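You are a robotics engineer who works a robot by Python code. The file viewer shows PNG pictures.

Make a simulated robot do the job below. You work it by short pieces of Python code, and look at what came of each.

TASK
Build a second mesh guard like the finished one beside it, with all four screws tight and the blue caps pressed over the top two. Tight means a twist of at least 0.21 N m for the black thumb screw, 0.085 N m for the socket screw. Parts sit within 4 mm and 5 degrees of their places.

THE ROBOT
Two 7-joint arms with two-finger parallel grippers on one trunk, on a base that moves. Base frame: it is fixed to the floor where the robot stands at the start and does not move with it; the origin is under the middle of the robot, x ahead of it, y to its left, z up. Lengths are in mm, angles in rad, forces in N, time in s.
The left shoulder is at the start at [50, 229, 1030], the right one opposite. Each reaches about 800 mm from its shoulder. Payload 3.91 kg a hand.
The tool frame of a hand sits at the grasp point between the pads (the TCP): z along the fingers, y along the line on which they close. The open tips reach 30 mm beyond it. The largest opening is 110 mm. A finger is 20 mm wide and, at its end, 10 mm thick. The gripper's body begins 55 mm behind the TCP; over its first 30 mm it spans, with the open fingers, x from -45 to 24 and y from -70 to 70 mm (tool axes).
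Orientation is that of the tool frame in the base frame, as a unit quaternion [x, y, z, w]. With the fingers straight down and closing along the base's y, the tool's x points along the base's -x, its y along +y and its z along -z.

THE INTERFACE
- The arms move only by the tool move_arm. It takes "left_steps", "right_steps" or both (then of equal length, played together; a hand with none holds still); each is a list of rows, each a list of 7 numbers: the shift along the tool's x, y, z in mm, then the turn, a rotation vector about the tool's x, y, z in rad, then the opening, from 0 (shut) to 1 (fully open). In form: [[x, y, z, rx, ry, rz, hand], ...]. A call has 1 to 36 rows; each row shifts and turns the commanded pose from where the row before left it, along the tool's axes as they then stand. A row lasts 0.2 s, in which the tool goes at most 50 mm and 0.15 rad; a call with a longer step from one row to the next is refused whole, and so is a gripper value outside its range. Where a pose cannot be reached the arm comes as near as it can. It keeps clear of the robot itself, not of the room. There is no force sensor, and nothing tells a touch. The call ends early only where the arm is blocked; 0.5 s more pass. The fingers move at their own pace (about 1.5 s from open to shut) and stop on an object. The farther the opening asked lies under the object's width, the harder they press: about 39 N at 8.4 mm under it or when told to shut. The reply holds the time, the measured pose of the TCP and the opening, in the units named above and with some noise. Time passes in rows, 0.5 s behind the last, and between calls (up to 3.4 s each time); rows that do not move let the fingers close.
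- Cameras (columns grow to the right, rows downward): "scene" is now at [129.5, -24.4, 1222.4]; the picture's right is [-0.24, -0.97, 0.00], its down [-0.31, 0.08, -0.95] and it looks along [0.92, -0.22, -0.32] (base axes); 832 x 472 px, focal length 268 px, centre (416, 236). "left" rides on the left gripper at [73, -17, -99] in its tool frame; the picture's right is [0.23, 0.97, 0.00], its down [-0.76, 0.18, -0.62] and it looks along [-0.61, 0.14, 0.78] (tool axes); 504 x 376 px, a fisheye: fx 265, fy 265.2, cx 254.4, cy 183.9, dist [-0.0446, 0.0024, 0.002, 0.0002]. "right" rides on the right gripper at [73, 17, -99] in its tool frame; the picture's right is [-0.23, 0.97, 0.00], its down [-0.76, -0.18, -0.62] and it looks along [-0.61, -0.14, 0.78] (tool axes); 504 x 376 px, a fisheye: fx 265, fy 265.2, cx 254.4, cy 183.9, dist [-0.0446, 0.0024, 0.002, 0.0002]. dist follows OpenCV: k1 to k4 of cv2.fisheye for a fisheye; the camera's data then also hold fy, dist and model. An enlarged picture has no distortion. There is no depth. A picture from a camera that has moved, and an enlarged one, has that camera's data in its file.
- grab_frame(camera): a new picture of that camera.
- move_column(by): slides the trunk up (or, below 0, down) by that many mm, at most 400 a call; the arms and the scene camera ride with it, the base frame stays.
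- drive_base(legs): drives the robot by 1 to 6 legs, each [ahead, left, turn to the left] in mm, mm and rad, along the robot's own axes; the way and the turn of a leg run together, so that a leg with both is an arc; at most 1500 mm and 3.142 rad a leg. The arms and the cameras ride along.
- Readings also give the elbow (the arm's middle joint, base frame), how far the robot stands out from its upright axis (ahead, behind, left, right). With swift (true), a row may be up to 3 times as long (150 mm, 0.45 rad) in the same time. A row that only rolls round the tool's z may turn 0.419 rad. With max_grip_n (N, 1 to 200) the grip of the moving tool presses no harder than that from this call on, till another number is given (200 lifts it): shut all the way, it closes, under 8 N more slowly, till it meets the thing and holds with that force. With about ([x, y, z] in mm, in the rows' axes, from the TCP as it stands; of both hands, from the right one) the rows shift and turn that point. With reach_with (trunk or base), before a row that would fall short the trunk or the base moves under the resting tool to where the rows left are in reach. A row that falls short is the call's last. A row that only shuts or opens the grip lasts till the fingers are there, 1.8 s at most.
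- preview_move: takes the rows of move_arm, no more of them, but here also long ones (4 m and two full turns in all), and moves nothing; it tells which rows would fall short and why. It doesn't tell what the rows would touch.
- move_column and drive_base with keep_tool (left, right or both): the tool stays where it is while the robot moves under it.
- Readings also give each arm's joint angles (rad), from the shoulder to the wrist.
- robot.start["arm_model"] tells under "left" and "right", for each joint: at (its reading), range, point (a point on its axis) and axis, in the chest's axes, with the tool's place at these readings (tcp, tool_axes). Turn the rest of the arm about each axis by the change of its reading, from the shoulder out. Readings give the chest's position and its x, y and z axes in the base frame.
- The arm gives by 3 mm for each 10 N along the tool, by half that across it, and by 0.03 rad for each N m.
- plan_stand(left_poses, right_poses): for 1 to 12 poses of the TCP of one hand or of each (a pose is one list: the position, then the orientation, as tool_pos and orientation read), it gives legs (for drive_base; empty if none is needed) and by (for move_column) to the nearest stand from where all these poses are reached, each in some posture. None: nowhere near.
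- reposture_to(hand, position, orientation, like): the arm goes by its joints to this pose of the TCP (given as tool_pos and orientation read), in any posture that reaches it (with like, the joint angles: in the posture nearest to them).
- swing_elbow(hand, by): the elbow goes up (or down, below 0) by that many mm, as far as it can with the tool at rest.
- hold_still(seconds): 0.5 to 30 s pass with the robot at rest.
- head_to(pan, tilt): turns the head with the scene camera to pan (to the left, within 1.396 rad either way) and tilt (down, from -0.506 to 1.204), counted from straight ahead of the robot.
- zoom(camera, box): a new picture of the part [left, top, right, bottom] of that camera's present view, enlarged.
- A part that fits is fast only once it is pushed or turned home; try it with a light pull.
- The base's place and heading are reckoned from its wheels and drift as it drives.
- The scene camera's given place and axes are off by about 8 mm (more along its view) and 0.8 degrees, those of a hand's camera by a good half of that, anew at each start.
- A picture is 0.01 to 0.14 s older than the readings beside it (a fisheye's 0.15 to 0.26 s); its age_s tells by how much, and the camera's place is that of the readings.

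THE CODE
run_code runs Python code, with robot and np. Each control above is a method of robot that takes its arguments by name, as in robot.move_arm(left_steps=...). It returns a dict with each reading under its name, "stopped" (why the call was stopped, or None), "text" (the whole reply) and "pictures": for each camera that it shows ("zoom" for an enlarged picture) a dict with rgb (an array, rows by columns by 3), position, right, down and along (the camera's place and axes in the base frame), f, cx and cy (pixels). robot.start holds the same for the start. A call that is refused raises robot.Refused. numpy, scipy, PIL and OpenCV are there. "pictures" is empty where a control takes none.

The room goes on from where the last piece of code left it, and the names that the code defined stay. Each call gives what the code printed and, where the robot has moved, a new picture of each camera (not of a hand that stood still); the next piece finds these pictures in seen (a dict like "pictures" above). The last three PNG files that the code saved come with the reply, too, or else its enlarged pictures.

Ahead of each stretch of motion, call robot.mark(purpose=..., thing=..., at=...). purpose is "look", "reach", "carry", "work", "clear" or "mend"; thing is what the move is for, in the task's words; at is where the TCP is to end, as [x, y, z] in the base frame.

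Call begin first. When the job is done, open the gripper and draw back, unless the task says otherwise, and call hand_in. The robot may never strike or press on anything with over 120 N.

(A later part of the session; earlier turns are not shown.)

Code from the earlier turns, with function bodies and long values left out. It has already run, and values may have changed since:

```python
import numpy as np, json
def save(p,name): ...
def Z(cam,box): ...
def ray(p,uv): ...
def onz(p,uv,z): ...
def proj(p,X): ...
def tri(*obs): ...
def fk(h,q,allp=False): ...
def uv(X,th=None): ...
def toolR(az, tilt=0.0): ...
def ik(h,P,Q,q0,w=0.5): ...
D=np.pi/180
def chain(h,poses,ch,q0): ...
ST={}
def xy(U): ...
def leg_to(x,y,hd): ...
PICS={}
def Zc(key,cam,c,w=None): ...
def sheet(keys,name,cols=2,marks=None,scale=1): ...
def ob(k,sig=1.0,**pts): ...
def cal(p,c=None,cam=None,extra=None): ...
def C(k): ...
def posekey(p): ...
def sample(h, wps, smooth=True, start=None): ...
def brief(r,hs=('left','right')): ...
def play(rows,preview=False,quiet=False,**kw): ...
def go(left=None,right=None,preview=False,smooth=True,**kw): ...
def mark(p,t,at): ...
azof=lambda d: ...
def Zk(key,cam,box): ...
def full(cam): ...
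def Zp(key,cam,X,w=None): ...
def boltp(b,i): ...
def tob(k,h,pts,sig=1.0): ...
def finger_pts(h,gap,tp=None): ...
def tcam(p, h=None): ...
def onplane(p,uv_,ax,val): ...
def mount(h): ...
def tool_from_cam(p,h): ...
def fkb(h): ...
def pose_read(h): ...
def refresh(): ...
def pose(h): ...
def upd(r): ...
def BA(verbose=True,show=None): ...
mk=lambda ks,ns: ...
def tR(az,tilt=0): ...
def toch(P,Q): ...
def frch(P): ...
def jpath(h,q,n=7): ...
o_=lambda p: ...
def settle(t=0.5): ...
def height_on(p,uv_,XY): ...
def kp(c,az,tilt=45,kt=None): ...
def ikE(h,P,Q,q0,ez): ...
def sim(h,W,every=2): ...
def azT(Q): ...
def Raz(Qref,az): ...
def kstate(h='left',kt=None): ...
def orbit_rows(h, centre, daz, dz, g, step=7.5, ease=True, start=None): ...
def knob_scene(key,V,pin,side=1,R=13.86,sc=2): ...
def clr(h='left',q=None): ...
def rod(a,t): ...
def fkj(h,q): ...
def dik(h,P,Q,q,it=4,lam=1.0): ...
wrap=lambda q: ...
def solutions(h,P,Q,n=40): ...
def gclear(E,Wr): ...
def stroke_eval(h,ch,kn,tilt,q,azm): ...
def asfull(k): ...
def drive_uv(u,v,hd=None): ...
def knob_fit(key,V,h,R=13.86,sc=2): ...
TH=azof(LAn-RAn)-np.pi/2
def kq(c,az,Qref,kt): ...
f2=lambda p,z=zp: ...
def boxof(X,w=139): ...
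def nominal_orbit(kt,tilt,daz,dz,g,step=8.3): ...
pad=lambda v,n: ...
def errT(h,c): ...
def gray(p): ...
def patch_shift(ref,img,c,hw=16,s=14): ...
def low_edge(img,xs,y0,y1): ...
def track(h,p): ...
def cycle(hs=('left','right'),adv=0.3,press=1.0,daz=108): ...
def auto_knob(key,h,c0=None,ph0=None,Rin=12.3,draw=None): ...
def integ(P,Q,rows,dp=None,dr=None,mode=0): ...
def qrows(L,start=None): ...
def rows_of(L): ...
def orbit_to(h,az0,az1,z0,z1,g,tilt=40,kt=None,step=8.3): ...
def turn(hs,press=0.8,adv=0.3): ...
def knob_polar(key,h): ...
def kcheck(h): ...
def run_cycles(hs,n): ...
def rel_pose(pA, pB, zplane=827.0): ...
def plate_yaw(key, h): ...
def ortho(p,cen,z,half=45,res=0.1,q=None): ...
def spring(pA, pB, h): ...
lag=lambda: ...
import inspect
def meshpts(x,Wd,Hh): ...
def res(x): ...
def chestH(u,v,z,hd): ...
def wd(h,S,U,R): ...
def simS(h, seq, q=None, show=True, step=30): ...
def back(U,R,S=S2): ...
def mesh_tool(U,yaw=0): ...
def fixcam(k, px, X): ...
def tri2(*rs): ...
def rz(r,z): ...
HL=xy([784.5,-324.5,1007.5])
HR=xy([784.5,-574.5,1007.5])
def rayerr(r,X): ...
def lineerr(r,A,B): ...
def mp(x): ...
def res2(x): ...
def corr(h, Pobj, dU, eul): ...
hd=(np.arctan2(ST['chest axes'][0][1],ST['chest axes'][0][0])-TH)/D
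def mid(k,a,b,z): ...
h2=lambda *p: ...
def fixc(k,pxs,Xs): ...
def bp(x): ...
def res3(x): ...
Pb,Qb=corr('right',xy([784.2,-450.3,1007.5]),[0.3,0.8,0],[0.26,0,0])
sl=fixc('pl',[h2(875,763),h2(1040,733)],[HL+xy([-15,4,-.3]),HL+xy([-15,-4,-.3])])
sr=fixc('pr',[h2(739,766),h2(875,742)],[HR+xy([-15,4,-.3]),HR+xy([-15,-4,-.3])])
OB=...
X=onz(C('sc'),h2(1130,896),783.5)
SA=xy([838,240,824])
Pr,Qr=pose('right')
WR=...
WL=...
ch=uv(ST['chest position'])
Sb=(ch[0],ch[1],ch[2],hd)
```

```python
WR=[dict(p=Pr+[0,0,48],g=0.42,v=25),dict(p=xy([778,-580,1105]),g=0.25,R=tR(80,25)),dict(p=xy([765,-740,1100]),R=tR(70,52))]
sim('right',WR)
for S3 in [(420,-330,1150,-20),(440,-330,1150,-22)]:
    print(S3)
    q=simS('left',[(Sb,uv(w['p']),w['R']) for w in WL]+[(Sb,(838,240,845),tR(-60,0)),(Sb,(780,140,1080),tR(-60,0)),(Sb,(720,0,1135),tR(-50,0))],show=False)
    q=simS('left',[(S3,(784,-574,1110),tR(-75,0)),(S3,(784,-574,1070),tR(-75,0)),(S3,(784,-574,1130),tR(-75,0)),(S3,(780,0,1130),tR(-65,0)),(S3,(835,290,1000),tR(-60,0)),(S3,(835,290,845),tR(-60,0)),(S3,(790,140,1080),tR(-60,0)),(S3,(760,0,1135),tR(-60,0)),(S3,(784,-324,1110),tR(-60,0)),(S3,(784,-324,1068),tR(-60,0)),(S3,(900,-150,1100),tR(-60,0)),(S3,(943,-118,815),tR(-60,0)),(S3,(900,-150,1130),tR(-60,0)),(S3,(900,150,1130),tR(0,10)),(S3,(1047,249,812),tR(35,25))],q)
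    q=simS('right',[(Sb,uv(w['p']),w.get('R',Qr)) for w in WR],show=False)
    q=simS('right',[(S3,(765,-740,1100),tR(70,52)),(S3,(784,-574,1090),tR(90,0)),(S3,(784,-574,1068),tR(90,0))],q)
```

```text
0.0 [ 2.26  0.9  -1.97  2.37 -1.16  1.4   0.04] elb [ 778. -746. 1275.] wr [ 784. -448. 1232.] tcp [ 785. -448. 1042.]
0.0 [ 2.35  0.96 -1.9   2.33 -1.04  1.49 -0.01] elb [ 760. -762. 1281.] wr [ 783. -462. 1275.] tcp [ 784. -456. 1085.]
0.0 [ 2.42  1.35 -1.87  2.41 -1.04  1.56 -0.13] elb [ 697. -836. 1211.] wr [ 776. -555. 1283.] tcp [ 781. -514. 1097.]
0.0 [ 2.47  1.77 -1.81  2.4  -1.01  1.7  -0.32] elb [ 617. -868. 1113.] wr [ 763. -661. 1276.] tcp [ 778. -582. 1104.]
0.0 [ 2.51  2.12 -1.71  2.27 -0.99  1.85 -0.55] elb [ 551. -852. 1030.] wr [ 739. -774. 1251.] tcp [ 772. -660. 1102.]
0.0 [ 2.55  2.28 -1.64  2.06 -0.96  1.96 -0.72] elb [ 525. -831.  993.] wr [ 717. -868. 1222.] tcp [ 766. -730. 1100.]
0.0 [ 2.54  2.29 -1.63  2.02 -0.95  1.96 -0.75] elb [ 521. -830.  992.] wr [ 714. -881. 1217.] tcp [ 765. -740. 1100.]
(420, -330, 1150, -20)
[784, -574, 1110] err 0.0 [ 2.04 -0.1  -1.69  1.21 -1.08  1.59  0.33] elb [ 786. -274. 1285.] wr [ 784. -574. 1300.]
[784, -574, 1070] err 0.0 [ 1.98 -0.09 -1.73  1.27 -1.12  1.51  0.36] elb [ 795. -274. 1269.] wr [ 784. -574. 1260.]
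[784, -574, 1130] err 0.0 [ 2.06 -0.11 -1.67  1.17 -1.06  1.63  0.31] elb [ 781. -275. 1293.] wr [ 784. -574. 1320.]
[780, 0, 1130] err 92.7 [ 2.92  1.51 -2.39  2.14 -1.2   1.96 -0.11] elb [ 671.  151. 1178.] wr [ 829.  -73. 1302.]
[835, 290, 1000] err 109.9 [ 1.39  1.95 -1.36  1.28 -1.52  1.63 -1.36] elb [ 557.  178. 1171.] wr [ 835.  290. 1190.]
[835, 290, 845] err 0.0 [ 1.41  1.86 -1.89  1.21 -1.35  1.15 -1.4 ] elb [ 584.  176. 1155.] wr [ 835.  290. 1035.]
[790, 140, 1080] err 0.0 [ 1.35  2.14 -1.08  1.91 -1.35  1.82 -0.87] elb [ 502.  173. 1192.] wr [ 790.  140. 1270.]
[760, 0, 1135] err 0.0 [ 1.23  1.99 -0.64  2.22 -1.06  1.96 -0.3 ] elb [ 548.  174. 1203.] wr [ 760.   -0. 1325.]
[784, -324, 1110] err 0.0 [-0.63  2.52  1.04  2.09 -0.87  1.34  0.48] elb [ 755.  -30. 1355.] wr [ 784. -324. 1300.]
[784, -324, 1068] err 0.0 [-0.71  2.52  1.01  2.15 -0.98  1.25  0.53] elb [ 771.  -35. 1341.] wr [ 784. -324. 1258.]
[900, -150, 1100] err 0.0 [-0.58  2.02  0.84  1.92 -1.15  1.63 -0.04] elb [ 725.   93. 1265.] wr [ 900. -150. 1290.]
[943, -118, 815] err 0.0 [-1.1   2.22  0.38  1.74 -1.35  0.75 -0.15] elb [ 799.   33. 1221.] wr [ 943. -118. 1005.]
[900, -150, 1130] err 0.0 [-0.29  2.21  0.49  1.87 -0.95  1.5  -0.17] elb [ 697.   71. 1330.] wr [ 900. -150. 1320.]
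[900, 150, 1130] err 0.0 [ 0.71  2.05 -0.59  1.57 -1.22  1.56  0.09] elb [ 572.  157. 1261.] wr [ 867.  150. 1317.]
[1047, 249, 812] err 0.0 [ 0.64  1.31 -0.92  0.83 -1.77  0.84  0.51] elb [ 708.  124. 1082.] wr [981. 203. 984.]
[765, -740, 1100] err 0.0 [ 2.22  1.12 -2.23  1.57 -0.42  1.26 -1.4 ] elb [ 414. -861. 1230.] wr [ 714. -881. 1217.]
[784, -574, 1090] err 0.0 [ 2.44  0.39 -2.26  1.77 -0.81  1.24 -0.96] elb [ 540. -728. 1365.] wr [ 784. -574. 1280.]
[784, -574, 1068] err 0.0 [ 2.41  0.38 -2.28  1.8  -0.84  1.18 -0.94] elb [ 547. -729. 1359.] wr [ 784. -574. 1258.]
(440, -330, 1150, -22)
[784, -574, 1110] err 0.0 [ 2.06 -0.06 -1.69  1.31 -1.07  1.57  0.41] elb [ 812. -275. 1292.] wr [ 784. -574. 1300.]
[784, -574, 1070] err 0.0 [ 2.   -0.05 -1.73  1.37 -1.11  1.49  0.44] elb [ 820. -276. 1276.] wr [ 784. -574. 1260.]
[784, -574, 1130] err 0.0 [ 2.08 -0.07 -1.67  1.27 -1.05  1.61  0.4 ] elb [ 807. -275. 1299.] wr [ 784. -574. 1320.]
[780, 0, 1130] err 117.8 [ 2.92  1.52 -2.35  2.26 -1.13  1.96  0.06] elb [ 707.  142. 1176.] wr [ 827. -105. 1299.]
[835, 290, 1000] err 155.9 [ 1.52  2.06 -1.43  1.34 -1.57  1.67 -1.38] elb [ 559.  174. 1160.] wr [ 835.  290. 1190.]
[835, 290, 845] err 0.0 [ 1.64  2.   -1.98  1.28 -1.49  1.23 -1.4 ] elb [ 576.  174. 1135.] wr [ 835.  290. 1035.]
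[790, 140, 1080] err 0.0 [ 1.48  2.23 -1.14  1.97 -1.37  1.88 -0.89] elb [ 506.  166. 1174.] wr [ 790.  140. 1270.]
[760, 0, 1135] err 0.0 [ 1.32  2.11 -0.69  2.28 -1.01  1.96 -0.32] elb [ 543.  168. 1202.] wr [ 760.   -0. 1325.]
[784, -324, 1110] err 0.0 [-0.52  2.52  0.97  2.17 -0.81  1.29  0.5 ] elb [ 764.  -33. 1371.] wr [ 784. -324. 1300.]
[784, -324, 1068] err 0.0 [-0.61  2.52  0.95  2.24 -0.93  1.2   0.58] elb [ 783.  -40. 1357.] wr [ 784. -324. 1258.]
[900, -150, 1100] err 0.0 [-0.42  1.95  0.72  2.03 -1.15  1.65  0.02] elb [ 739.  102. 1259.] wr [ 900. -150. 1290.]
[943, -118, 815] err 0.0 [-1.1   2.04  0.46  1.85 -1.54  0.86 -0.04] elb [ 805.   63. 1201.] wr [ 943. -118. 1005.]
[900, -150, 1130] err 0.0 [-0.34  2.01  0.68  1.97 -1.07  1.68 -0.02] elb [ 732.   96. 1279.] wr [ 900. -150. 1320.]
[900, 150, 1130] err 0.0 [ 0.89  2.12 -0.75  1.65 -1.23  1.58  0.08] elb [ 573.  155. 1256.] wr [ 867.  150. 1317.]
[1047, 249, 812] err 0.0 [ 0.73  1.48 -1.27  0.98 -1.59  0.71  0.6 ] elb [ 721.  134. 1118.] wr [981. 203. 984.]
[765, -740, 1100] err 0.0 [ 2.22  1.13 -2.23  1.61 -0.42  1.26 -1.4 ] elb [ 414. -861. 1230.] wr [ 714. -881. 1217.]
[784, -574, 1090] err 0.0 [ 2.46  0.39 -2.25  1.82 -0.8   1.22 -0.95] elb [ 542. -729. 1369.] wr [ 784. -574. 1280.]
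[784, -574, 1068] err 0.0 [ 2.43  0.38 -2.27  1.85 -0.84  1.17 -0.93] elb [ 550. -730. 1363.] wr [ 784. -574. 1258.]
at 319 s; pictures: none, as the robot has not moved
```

```python
Sc=(ch[0],ch[1],1240,hd);S3=(420,-335,1240,-17)
q=simS('left',[(Sc,(794,-130,1200),tR(-90,72)),(Sc,(800,0,1165),tR(-80,42)),(Sc,(810,140,1100),tR(-68,15)),(Sc,(832,228,990),tR(-60,0)),(Sc,(836,239,845),tR(-60,0)),(Sc,(836,239,900),tR(-60,0)),(Sc,(790,160,1090),tR(-55,0)),(Sc,(750,60,1145),tR(-45,0)),
  (S3,(784,-574,1110),tR(-75,0)),(S3,(784,-574,1070),tR(-75,0)),(S3,(784,-574,1130),tR(-75,0)),(S3,(830,-250,1130),tR(-65,0)),(S3,(850,0,1110),tR(-65,0)),(S3,(840,150,1080),tR(-65,0)),(S3,(835,290,950),tR(-60,0)),(S3,(835,290,845),tR(-60,0)),(S3,(840,150,1110),tR(-60,0)),(S3,(850,0,1140),tR(-60,0)),(S3,(784,-324,1110),tR(-60,0)),(S3,(784,-324,1068),tR(-60,0))])
q=simS('right',[(Sc,(785,-448,1132),tR(90,0)),(Sc,(778,-580,1125),tR(80,25)),(Sc,(765,-740,1100),tR(70,52)),(S3,(765,-740,1100),tR(70,52)),(S3,(784,-574,1090),tR(90,0)),(S3,(784,-574,1068),tR(90,0))])
```

```text
[794, -130, 1200] err 0.0 [ 1.61  1.11 -1.56  1.87 -0.34  1.11 -1.36] elb [ 522.  177. 1247.] wr [ 794.   51. 1259.]
[800, 0, 1165] err 0.0 [ 1.81  1.22 -1.66  1.74 -0.8   1.38 -1.16] elb [ 485.  184. 1268.] wr [ 778.  125. 1306.]
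[810, 140, 1100] err 0.0 [ 1.84  1.2  -1.79  1.52 -1.24  1.5  -1.14] elb [ 491.  182. 1271.] wr [ 792.  186. 1284.]
[832, 228, 990] err 0.0 [ 1.65  1.03 -1.92  1.18 -1.42  1.33 -1.18] elb [ 545.  170. 1248.] wr [ 832.  228. 1180.]
[836, 239, 845] err 0.0 [ 1.31  0.84 -1.91  0.84 -1.33  1.06 -1.34] elb [ 589.  143. 1177.] wr [ 836.  239. 1035.]
[836, 239, 900] err 0.0 [ 1.44  0.92 -1.91  0.98 -1.38  1.16 -1.28] elb [ 571.  157. 1207.] wr [ 836.  239. 1090.]
[790, 160, 1090] err 0.0 [ 1.88  1.19 -1.84  1.61 -1.46  1.58 -0.82] elb [ 490.  182. 1275.] wr [ 790.  160. 1280.]
[750, 60, 1145] err 0.0 [ 2.01  1.22 -1.78  1.97 -1.35  1.71 -0.3 ] elb [ 479.  182. 1290.] wr [ 750.   60. 1335.]
[784, -574, 1110] err 0.0 [ 1.85 -0.13 -1.71  1.29 -1.26  1.48  0.37] elb [ 798. -274. 1320.] wr [ 784. -574. 1300.]
[784, -574, 1070] err 0.0 [ 1.78 -0.14 -1.76  1.31 -1.31  1.42  0.39] elb [ 802. -277. 1301.] wr [ 784. -574. 1260.]
[784, -574, 1130] err 0.0 [ 1.88 -0.13 -1.69  1.27 -1.24  1.52  0.36] elb [ 796. -274. 1329.] wr [ 784. -574. 1320.]
[830, -250, 1130] err 0.0 [ 1.99  0.95 -1.77  2.14 -1.29  1.57  0.33] elb [ 779.   46. 1316.] wr [ 830. -250. 1320.]
[850, 0, 1110] err 0.0 [ 2.03  1.69 -1.78  2.07 -1.5   1.81 -0.45] elb [ 612.  170. 1229.] wr [ 850.   -0. 1300.]
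[840, 150, 1080] err 0.0 [ 2.    1.91 -1.76  1.78 -1.67  1.81 -0.97] elb [ 549.  177. 1201.] wr [ 840.  150. 1270.]
[835, 290, 950] err 0.0 [ 1.99  1.86 -2.14  1.2  -1.62  1.37 -1.38] elb [ 563.  176. 1200.] wr [ 835.  290. 1140.]
[835, 290, 845] err 0.0 [ 1.61  1.56 -2.52  0.99 -0.95  0.85 -1.56] elb [ 640.  161. 1224.] wr [ 835.  290. 1035.]
[840, 150, 1110] err 0.0 [ 1.73  1.89 -1.49  1.76 -1.57  1.81 -0.88] elb [ 549.  180. 1230.] wr [ 840.  150. 1300.]
[850, 0, 1140] err 0.0 [ 1.76  1.66 -1.44  2.04 -1.44  1.86 -0.35] elb [ 618.  169. 1241.] wr [ 850.   -0. 1330.]
[784, -324, 1110] err 0.0 [ 1.71  0.7  -1.51  2.17 -1.39  1.64  0.73] elb [ 825.  -27. 1277.] wr [ 784. -324. 1300.]
[784, -324, 1068] err 0.0 [ 1.64  0.7  -1.58  2.19 -1.51  1.57  0.73] elb [ 827.  -26. 1256.] wr [ 784. -324. 1258.]
[785, -448, 1132] err 0.0 [ 2.26  0.9  -1.97  2.37 -1.16  1.4   0.04] elb [ 779. -745. 1366.] wr [ 785. -448. 1322.]
[778, -580, 1125] err 11.5 [ 2.92  2.04 -2.38  2.46 -1.28  1.84 -0.36] elb [ 619. -841. 1111.] wr [ 772. -662. 1298.]
[765, -740, 1100] err 0.0 [ 2.58  2.51 -1.81  2.04 -1.16  1.96 -0.99] elb [ 493. -789. 1035.] wr [ 714. -881. 1217.]
[765, -740, 1100] err 0.0 [ 2.17  1.2  -2.42  1.65 -0.42  1.09 -1.57] elb [ 424. -873. 1298.] wr [ 714. -881. 1217.]
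[784, -574, 1090] err 0.0 [ 2.4   0.33 -2.48  1.91 -0.85  0.93 -0.91] elb [ 579. -715. 1449.] wr [ 784. -574. 1280.]
[784, -574, 1068] err 0.0 [ 2.36  0.31 -2.5   1.92 -0.88  0.87 -0.89] elb [ 589. -712. 1441.] wr [ 784. -574. 1258.]
at 319 s; pictures: none, as the robot has not moved
```

```python
mark('clear','top bar',Pr+[0,0,90])
r=play({'right':[[0,0,0,0,0,0,0.42]]},quiet=True)
r=upd(robot.move_column(by=88));brief(r);settle()
print(uv(pose('right')[0]),uv(ST['chest position']),uv(pose('left')[0]),ST['trunk travel left (down, up)'])
WL=[dict(p=xy([800,0,1165]),R=tR(-80,42),g=0.25),dict(p=xy([810,140,1100]),R=tR(-68,15)),dict(p=xy([832,228,990]),R=tR(-60,0)),dict(p=xy([836,239,824+29.3+30]),v=36)]
WR=[dict(p=xy([945,-525,1110]),R=tR(102,50),g=0.25,v=22)]
sim('right',WR);go(left=WL,right=WR,preview=True)
Zp('pl','scene',xy([778,-322,1018]),64);Zp('pr','scene',xy([778,-578,1018]),64);sheet(['pl','pr'],'a.png')
```

```text
t 321.7 stopped None
left [ 747.06 -300.5  1196.95] az 257.41 zaxis [-0.207, -0.9296, -0.3049] gap 39.5 q [1.623, 1.105, -1.58, 1.869, -0.332, 1.108, -1.375] elb [544.2, 59.1, 1245.8]
right [ 669.67 -609.12 1128.09] az 77.59 zaxis [0.0037, 0.0028, -1.0] gap 46.9 q [2.281, 0.895, -1.983, 2.37, -1.152, 1.389, 0.035] elb [598.0, -897.6, 1362.4]
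[ 785.23 -448.71 1129.5 ] [ 451.26 -356.73 1236.8 ] [ 794.61 -130.23 1197.2 ] [-456.0, 47.0]
0.0 [ 2.28  0.9  -1.99  2.37 -1.16  1.39  0.03] elb [ 776. -747. 1365.] wr [ 785. -449. 1319.] tcp [ 785. -449. 1129.]
0.0 [ 2.23  1.12 -2.01  2.31 -1.2   1.32 -0.24] elb [ 751. -794. 1323.] wr [ 825. -503. 1312.] tcp [ 821. -466. 1125.]
0.0 [ 2.16  1.27 -2.01  2.2  -1.15  1.25 -0.54] elb [ 727. -821. 1291.] wr [ 867. -554. 1297.] tcp [ 856. -483. 1121.]
0.0 [ 2.08  1.34 -2.01  2.04 -1.    1.18 -0.86] elb [ 714. -832. 1272.] wr [ 909. -603. 1275.] tcp [ 892. -500. 1116.]
0.0 [ 1.97  1.35 -2.    1.83 -0.78  1.17 -1.2 ] elb [ 716. -832. 1263.] wr [ 953. -647. 1248.] tcp [ 927. -517. 1112.]
0.0 [ 1.91  1.33 -1.99  1.72 -0.65  1.19 -1.37] elb [ 723. -828. 1260.] wr [ 975. -667. 1232.] tcp [ 945. -525. 1110.]
0.0 [ 1.91  1.33 -1.99  1.72 -0.65  1.19 -1.37] elb [ 723. -828. 1260.] wr [ 975. -667. 1232.] tcp [ 945. -525. 1110.]
17 rows: every row is in reach
at 322 s; pictures: scene, right, left, a.png
```

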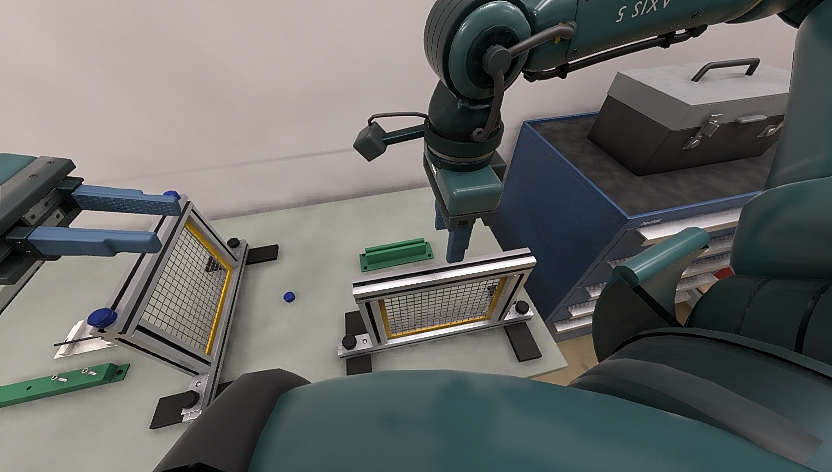

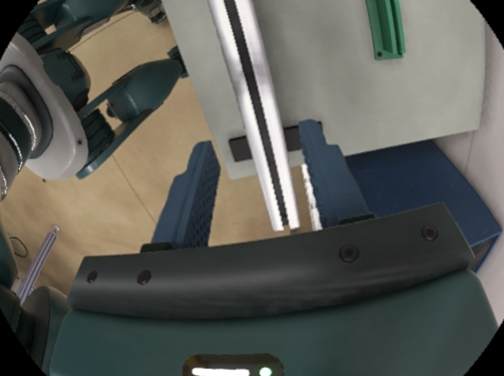

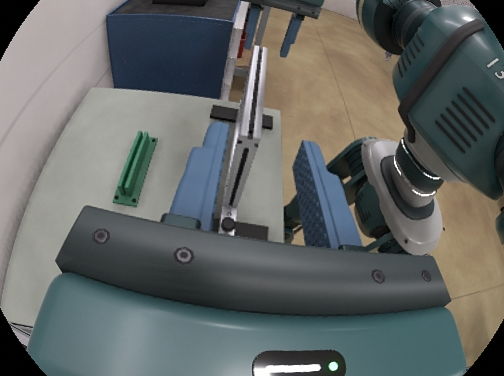

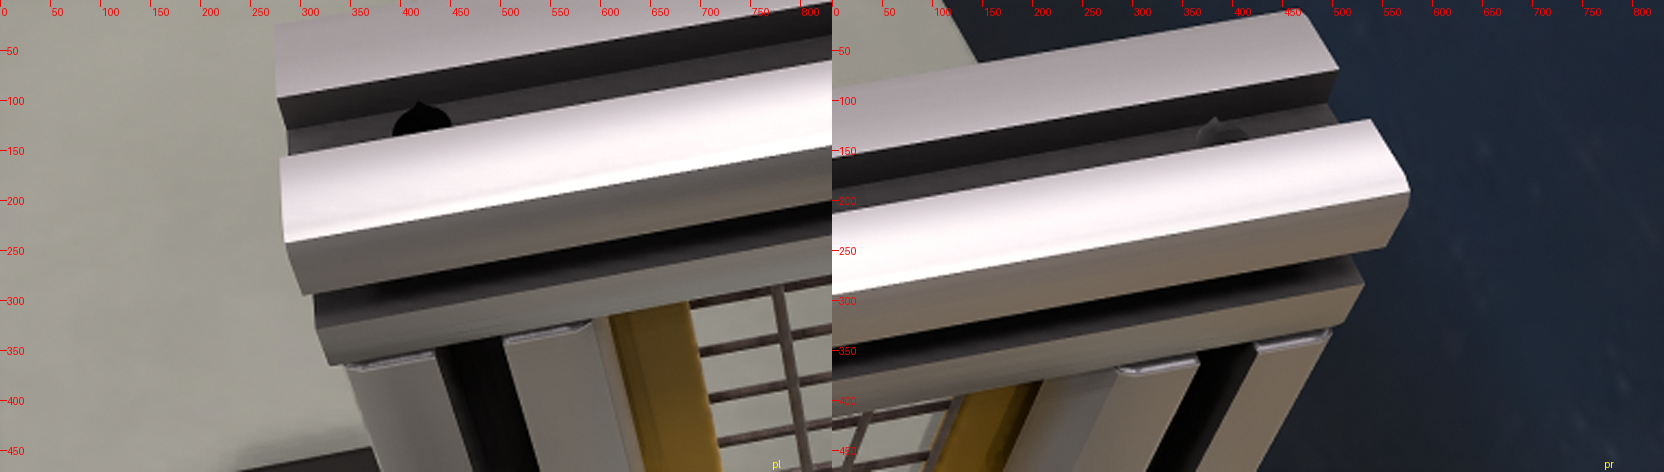

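```python
mark('reach','socket screw',WL[-1]['p'])
r=go(left=WL,right=WR);settle()
print(uv(pose('left')[0]),uv(pose('right')[0]))
Zp('l1','left',xy([836,239,815]),60);Zp('s1','scene',xy([836,255,820]),90)
sheet(['l1'],'a.png',cols=1,scale=2);sheet(['s1'],'b.png',cols=1,scale=2)
```

```text
t 326.0 stopped None
left [868.46  52.   884.56] az 287.27 zaxis [-0.0002, 0.0008, -1.0] gap 27.4 q [1.415, 0.908, -1.915, 0.955, -1.37, 1.136, -1.292] elb [596.7, 25.4, 1195.5]
right [ 808.17 -718.06 1110.01] az 89.25 zaxis [0.0126, 0.7659, -0.6428] gap 27.9 q [1.901, 1.335, -1.962, 1.728, -0.661, 1.19, -1.349] elb [525.4, -967.6, 1257.9]
  > left joints allow a turn about the tool's z of: [1.571, -4.363]
  > right joints allow a turn about the tool's z of: [4.538, -1.571]
[836.23 239.92 884.89] [ 945.07 -524.94 1109.91]
at 327 s; pictures: scene, right, left, a.png, b.png
```

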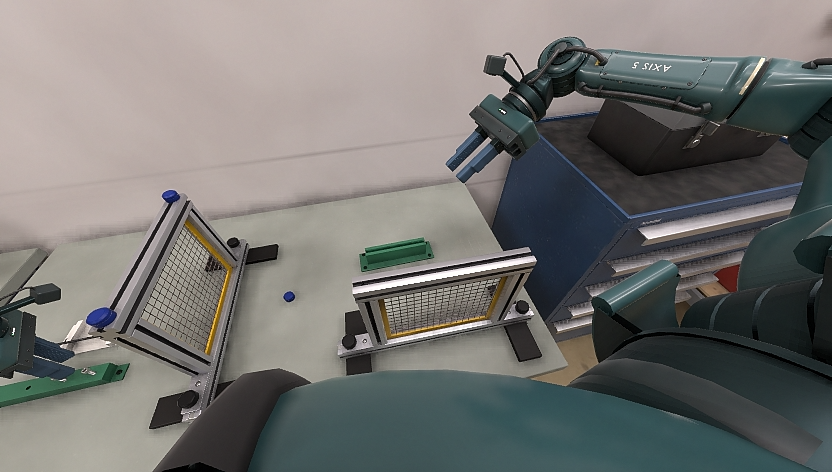

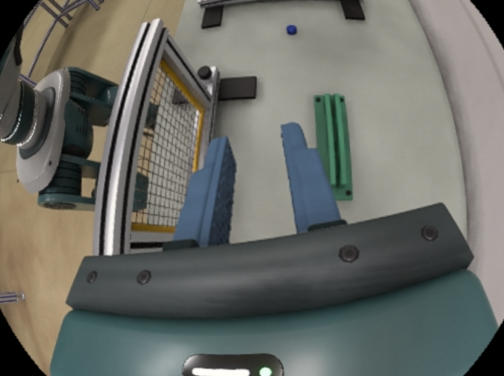

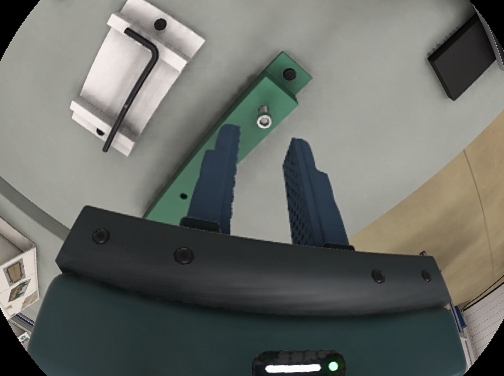

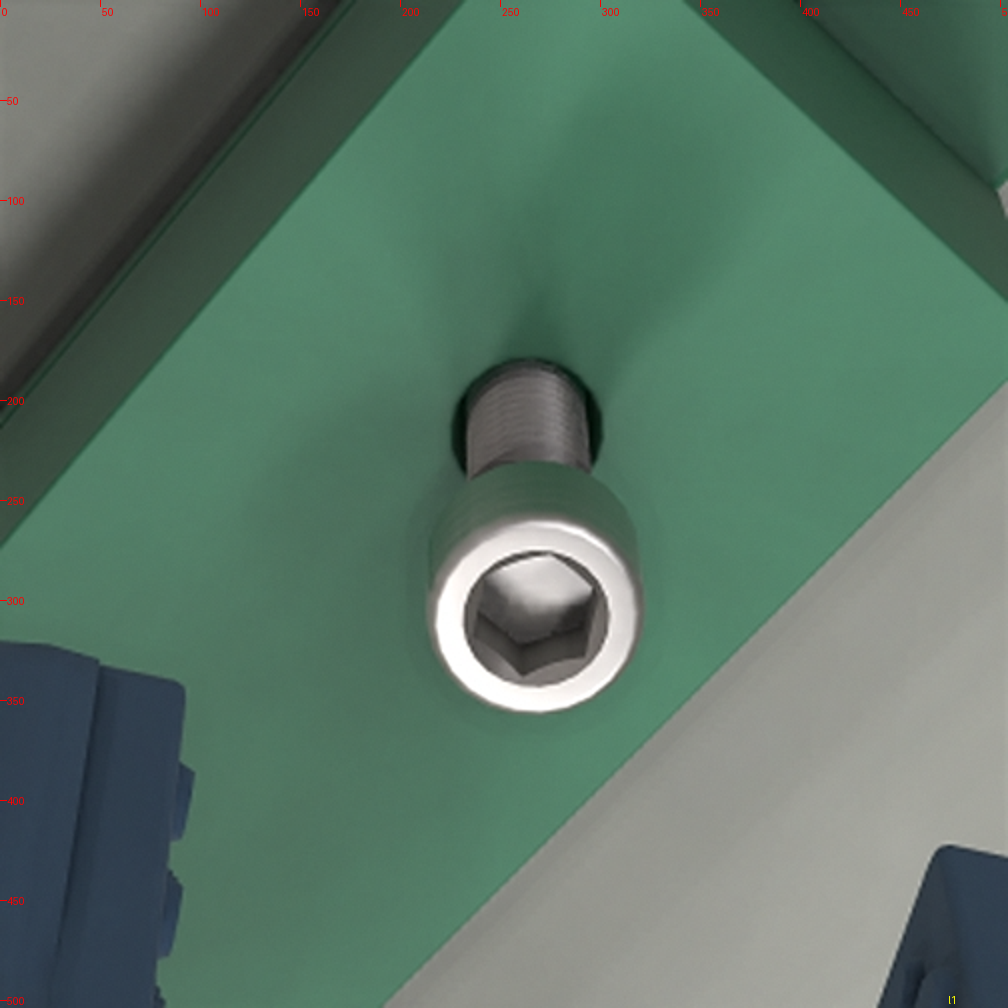

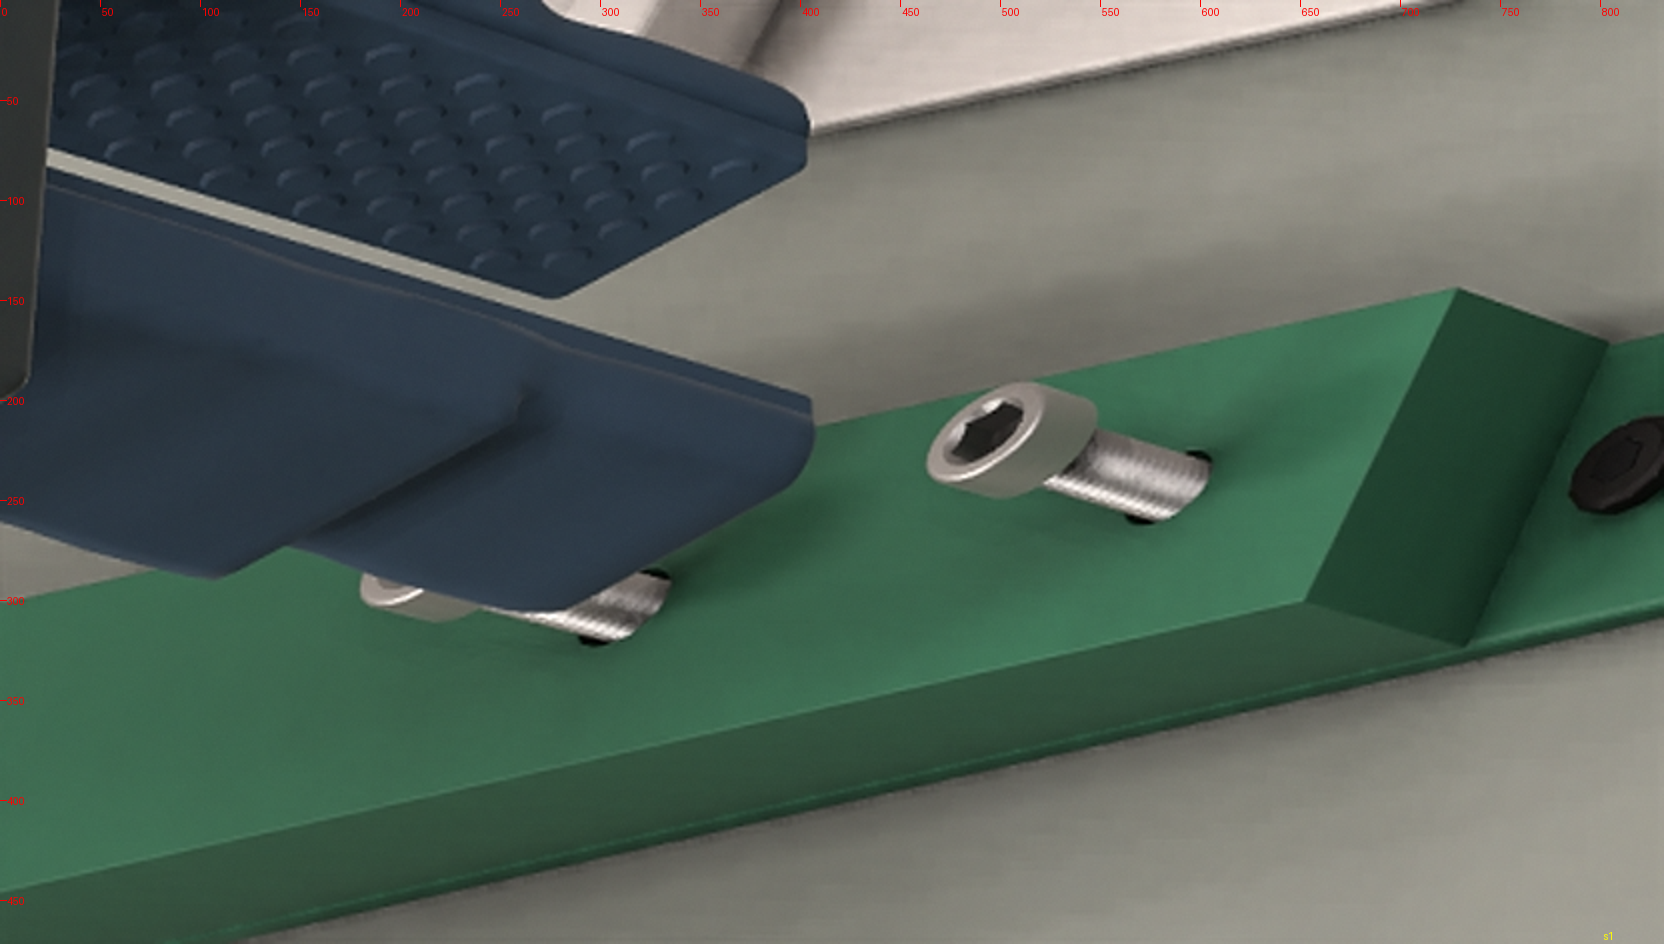

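```python
X,e=tri((C('l1'),h2(537,618)),(C('s1'),h2(984,431)));print('head top',uv(X),e)
X2,e=tri((C('l1'),h2(527,430)),(C('s1'),h2(1170,487)));print('hole',uv(X2),e)
for z in (822,824,826):
    a,b=onz(C('l1'),h2(428,612),z-.5),onz(C('l1'),h2(643,612),z-.5);print(z,np.linalg.norm(a-b),uv(onz(C('l1'),h2(537,618),z)))
# head height: far edge of top vs far edge of bottom
a=onz(C('l1'),h2(535,514),X[2]-.5);print(uv(a),uv(height_on(C('l1'),h2(533,461),a)))
print('hole dia',np.linalg.norm(onz(C('l1'),h2(451,430),X2[2])-onz(C('l1'),h2(603,430),X2[2])),'shank',np.linalg.norm(onz(C('l1'),h2(467,430),X2[2])-onz(C('l1'),h2(588,430),X2[2])))
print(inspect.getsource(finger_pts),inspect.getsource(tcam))
```

```text
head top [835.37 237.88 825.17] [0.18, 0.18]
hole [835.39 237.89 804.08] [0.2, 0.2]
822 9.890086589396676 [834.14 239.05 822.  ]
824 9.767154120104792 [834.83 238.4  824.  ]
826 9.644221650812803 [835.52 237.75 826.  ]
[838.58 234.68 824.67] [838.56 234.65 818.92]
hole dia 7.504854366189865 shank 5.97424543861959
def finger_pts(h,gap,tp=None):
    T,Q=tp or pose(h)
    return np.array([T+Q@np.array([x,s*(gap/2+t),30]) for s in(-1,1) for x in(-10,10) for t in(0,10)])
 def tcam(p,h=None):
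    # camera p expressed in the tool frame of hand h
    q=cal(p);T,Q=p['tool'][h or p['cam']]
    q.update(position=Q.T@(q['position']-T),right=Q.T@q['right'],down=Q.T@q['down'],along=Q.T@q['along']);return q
at 327 s; pictures: none, as the robot has not moved
```

```python
PS=xy([835.3,237.95,846.6]);mark('reach','socket screw',PS)
r=go(left=[dict(p=PS,R=tR(-60,0),v=14,g=0.2)],quiet=True);settle();print(uv(pose('left')[0]),ST['left_finger_gap'])
Zp('l1','left',xy([835.3,238,820]),70);Zp('s1','scene',xy([836,245,820]),70)
sheet(['l1','s1'],'a.png')
```

```text
[834.18 237.26 844.2 ] 22.4
at 328 s; pictures: scene, left, a.png
```

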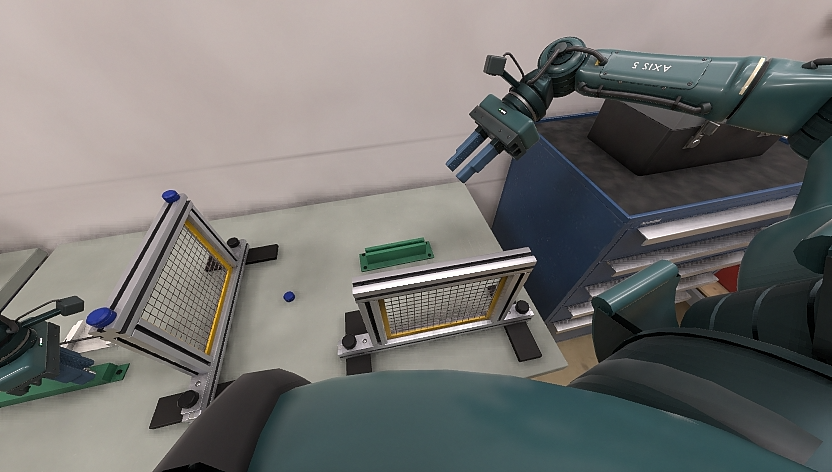

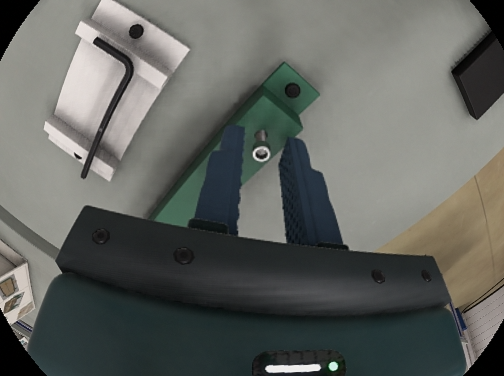

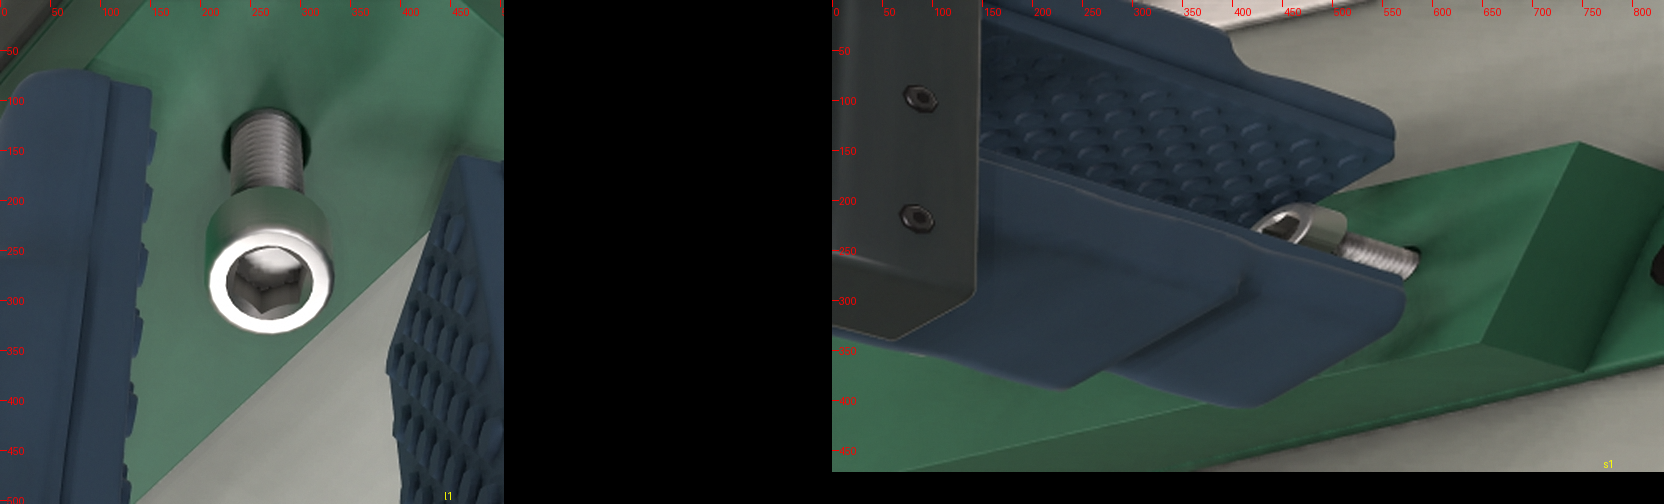

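```python
t=tcam(PICS['l1'])
for z in (18,20,22):
    a,b=onz(t,(208.5,281),z+.5),onz(t,(334,281),z+.5);print(z,np.linalg.norm(a-b),onz(t,(270,283),z))
X=xy([835.37,237.88,825.0]);T,Q=pose('left');print(Q.T@(X-T))
X,e=tri((C('l1'),(270,283)),(C('s1'),(1283-832,231)));print(uv(X),Q.T@(X-T),e)
print('tips',[uv(height_on(C('s1'),(562,157),T+Q@[9.5,s*11.2,29.3])) for s in(1,-1)])
```

```text
18 9.279992084249814 [ 1.84 -0.96 18.  ]
20 9.439854972960704 [ 0.62 -0.62 20.  ]
22 9.5997178616716 [-0.61 -0.29 22.  ]
[ 0.05 -1.37 19.19]
[835.54 236.47 825.25] [ 1.36 -0.81 18.94] [0.08, 0.08]
tips [array([841.21, 217.75, 832.23]), array([849.03, 234.38, 816.79])]
at 328 s; pictures: none, as the robot has not moved
```

```python
r=play({'left':[[0,0,0,0,0,0,0]]},max_grip_n=25,quiet=True);print(ST['left_finger_gap'])
P,Q=pose('left')
W=[dict(p=P+[0,0,30],v=12),dict(p=P+[0,0,110],v=40),dict(p=xy([790,170,1085]),R=tR(-52,0)),dict(p=xy([745,60,1150]),R=tR(-45,0))]
go(left=W,preview=True)
mark('carry','socket screw',W[-1]['p'])
r=go(left=W);settle()
P,Q=pose('left');Zp('l1','left',P+Q@[0,0,42],70);Zp('s1','scene',P+Q@[0,0,42],90)
sheet(['l1','s1'],'a.png')
```

```text
8.4
14 rows: every row is in reach
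t 332.6 stopped None
left [ 739.39 -103.02 1152.  ] az 302.10 zaxis [0.0042, 0.0003, -1.0] gap 8.4 q [2.026, 1.227, -1.761, 1.976, -1.339, 1.728, -0.3] elb [502.2, 71.6, 1288.4]
  > left joints allow a turn about the tool's z of: [2.618, -3.316]
at 333 s; pictures: scene, left, a.png
```

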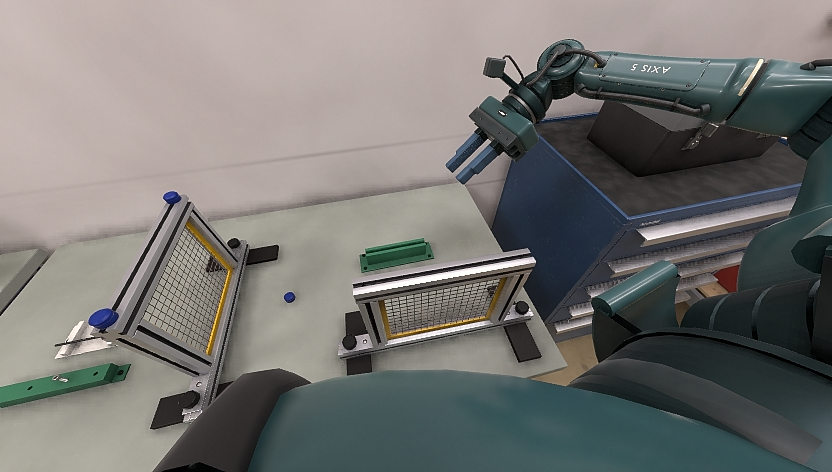

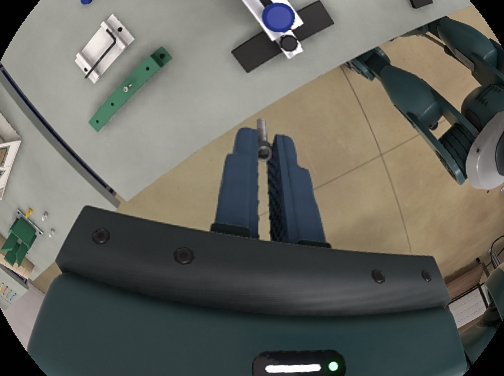

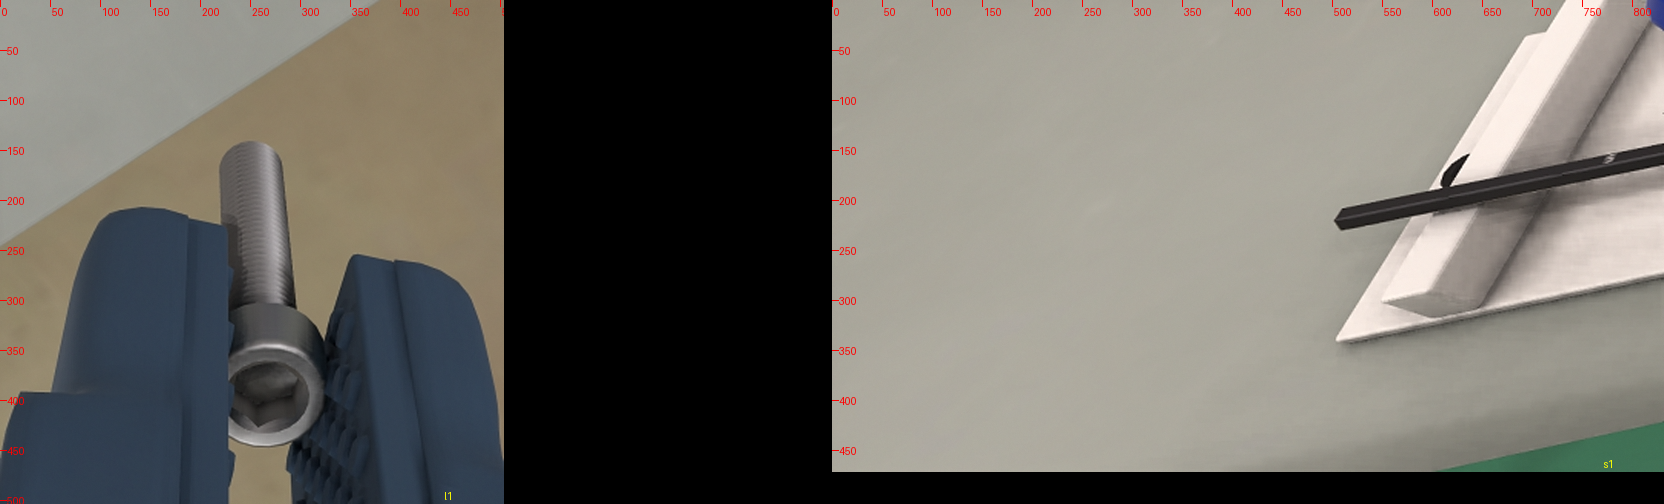

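```python
Zp('scr1','left',P+Q@[0,0,42],60)
mark('carry','socket screw',xy([891,-137,1152]))
off=uv(ST['chest position'])[:2]-uv(list(ST['robot x, y, heading'][:2])+[0])[:2];print(off)
r=drive_uv(420-3,-335+2,TH-17*D)
r=upd(robot.head_to(pan=0.2,tilt=0.85));settle()
print(uv(pose('left')[0]),uv(pose('right')[0]),ST['head pan, tilt'])
Zp('pl','scene',xy([782,-322,1025]),64);Zp('pr','scene',xy([782,-578,1025]),64);Zp('r1','right',xy([784.5,-574.5,1030]),60)
sheet(['pl'],'a.png',cols=1,scale=2);sheet(['pr'],'b.png',cols=1,scale=2);sheet(['r1','scr1'],'c.png')
```

```text
[1.85 2.26]
leg [-34.63658732371459, 26.022942888851397, -0.5631170265414754]
None [334.0, -416.6, -0.522] [ 417.72 -331.73 1237.6 ] ['stands out: [486.0, 295.0, 579.0, 587.0]']
[ 888.7  -134.01 1150.47] [ 744.84 -735.07 1111.58] [0.199, 0.852]
at 337 s; pictures: scene, right, left, a.png, b.png, c.png
```

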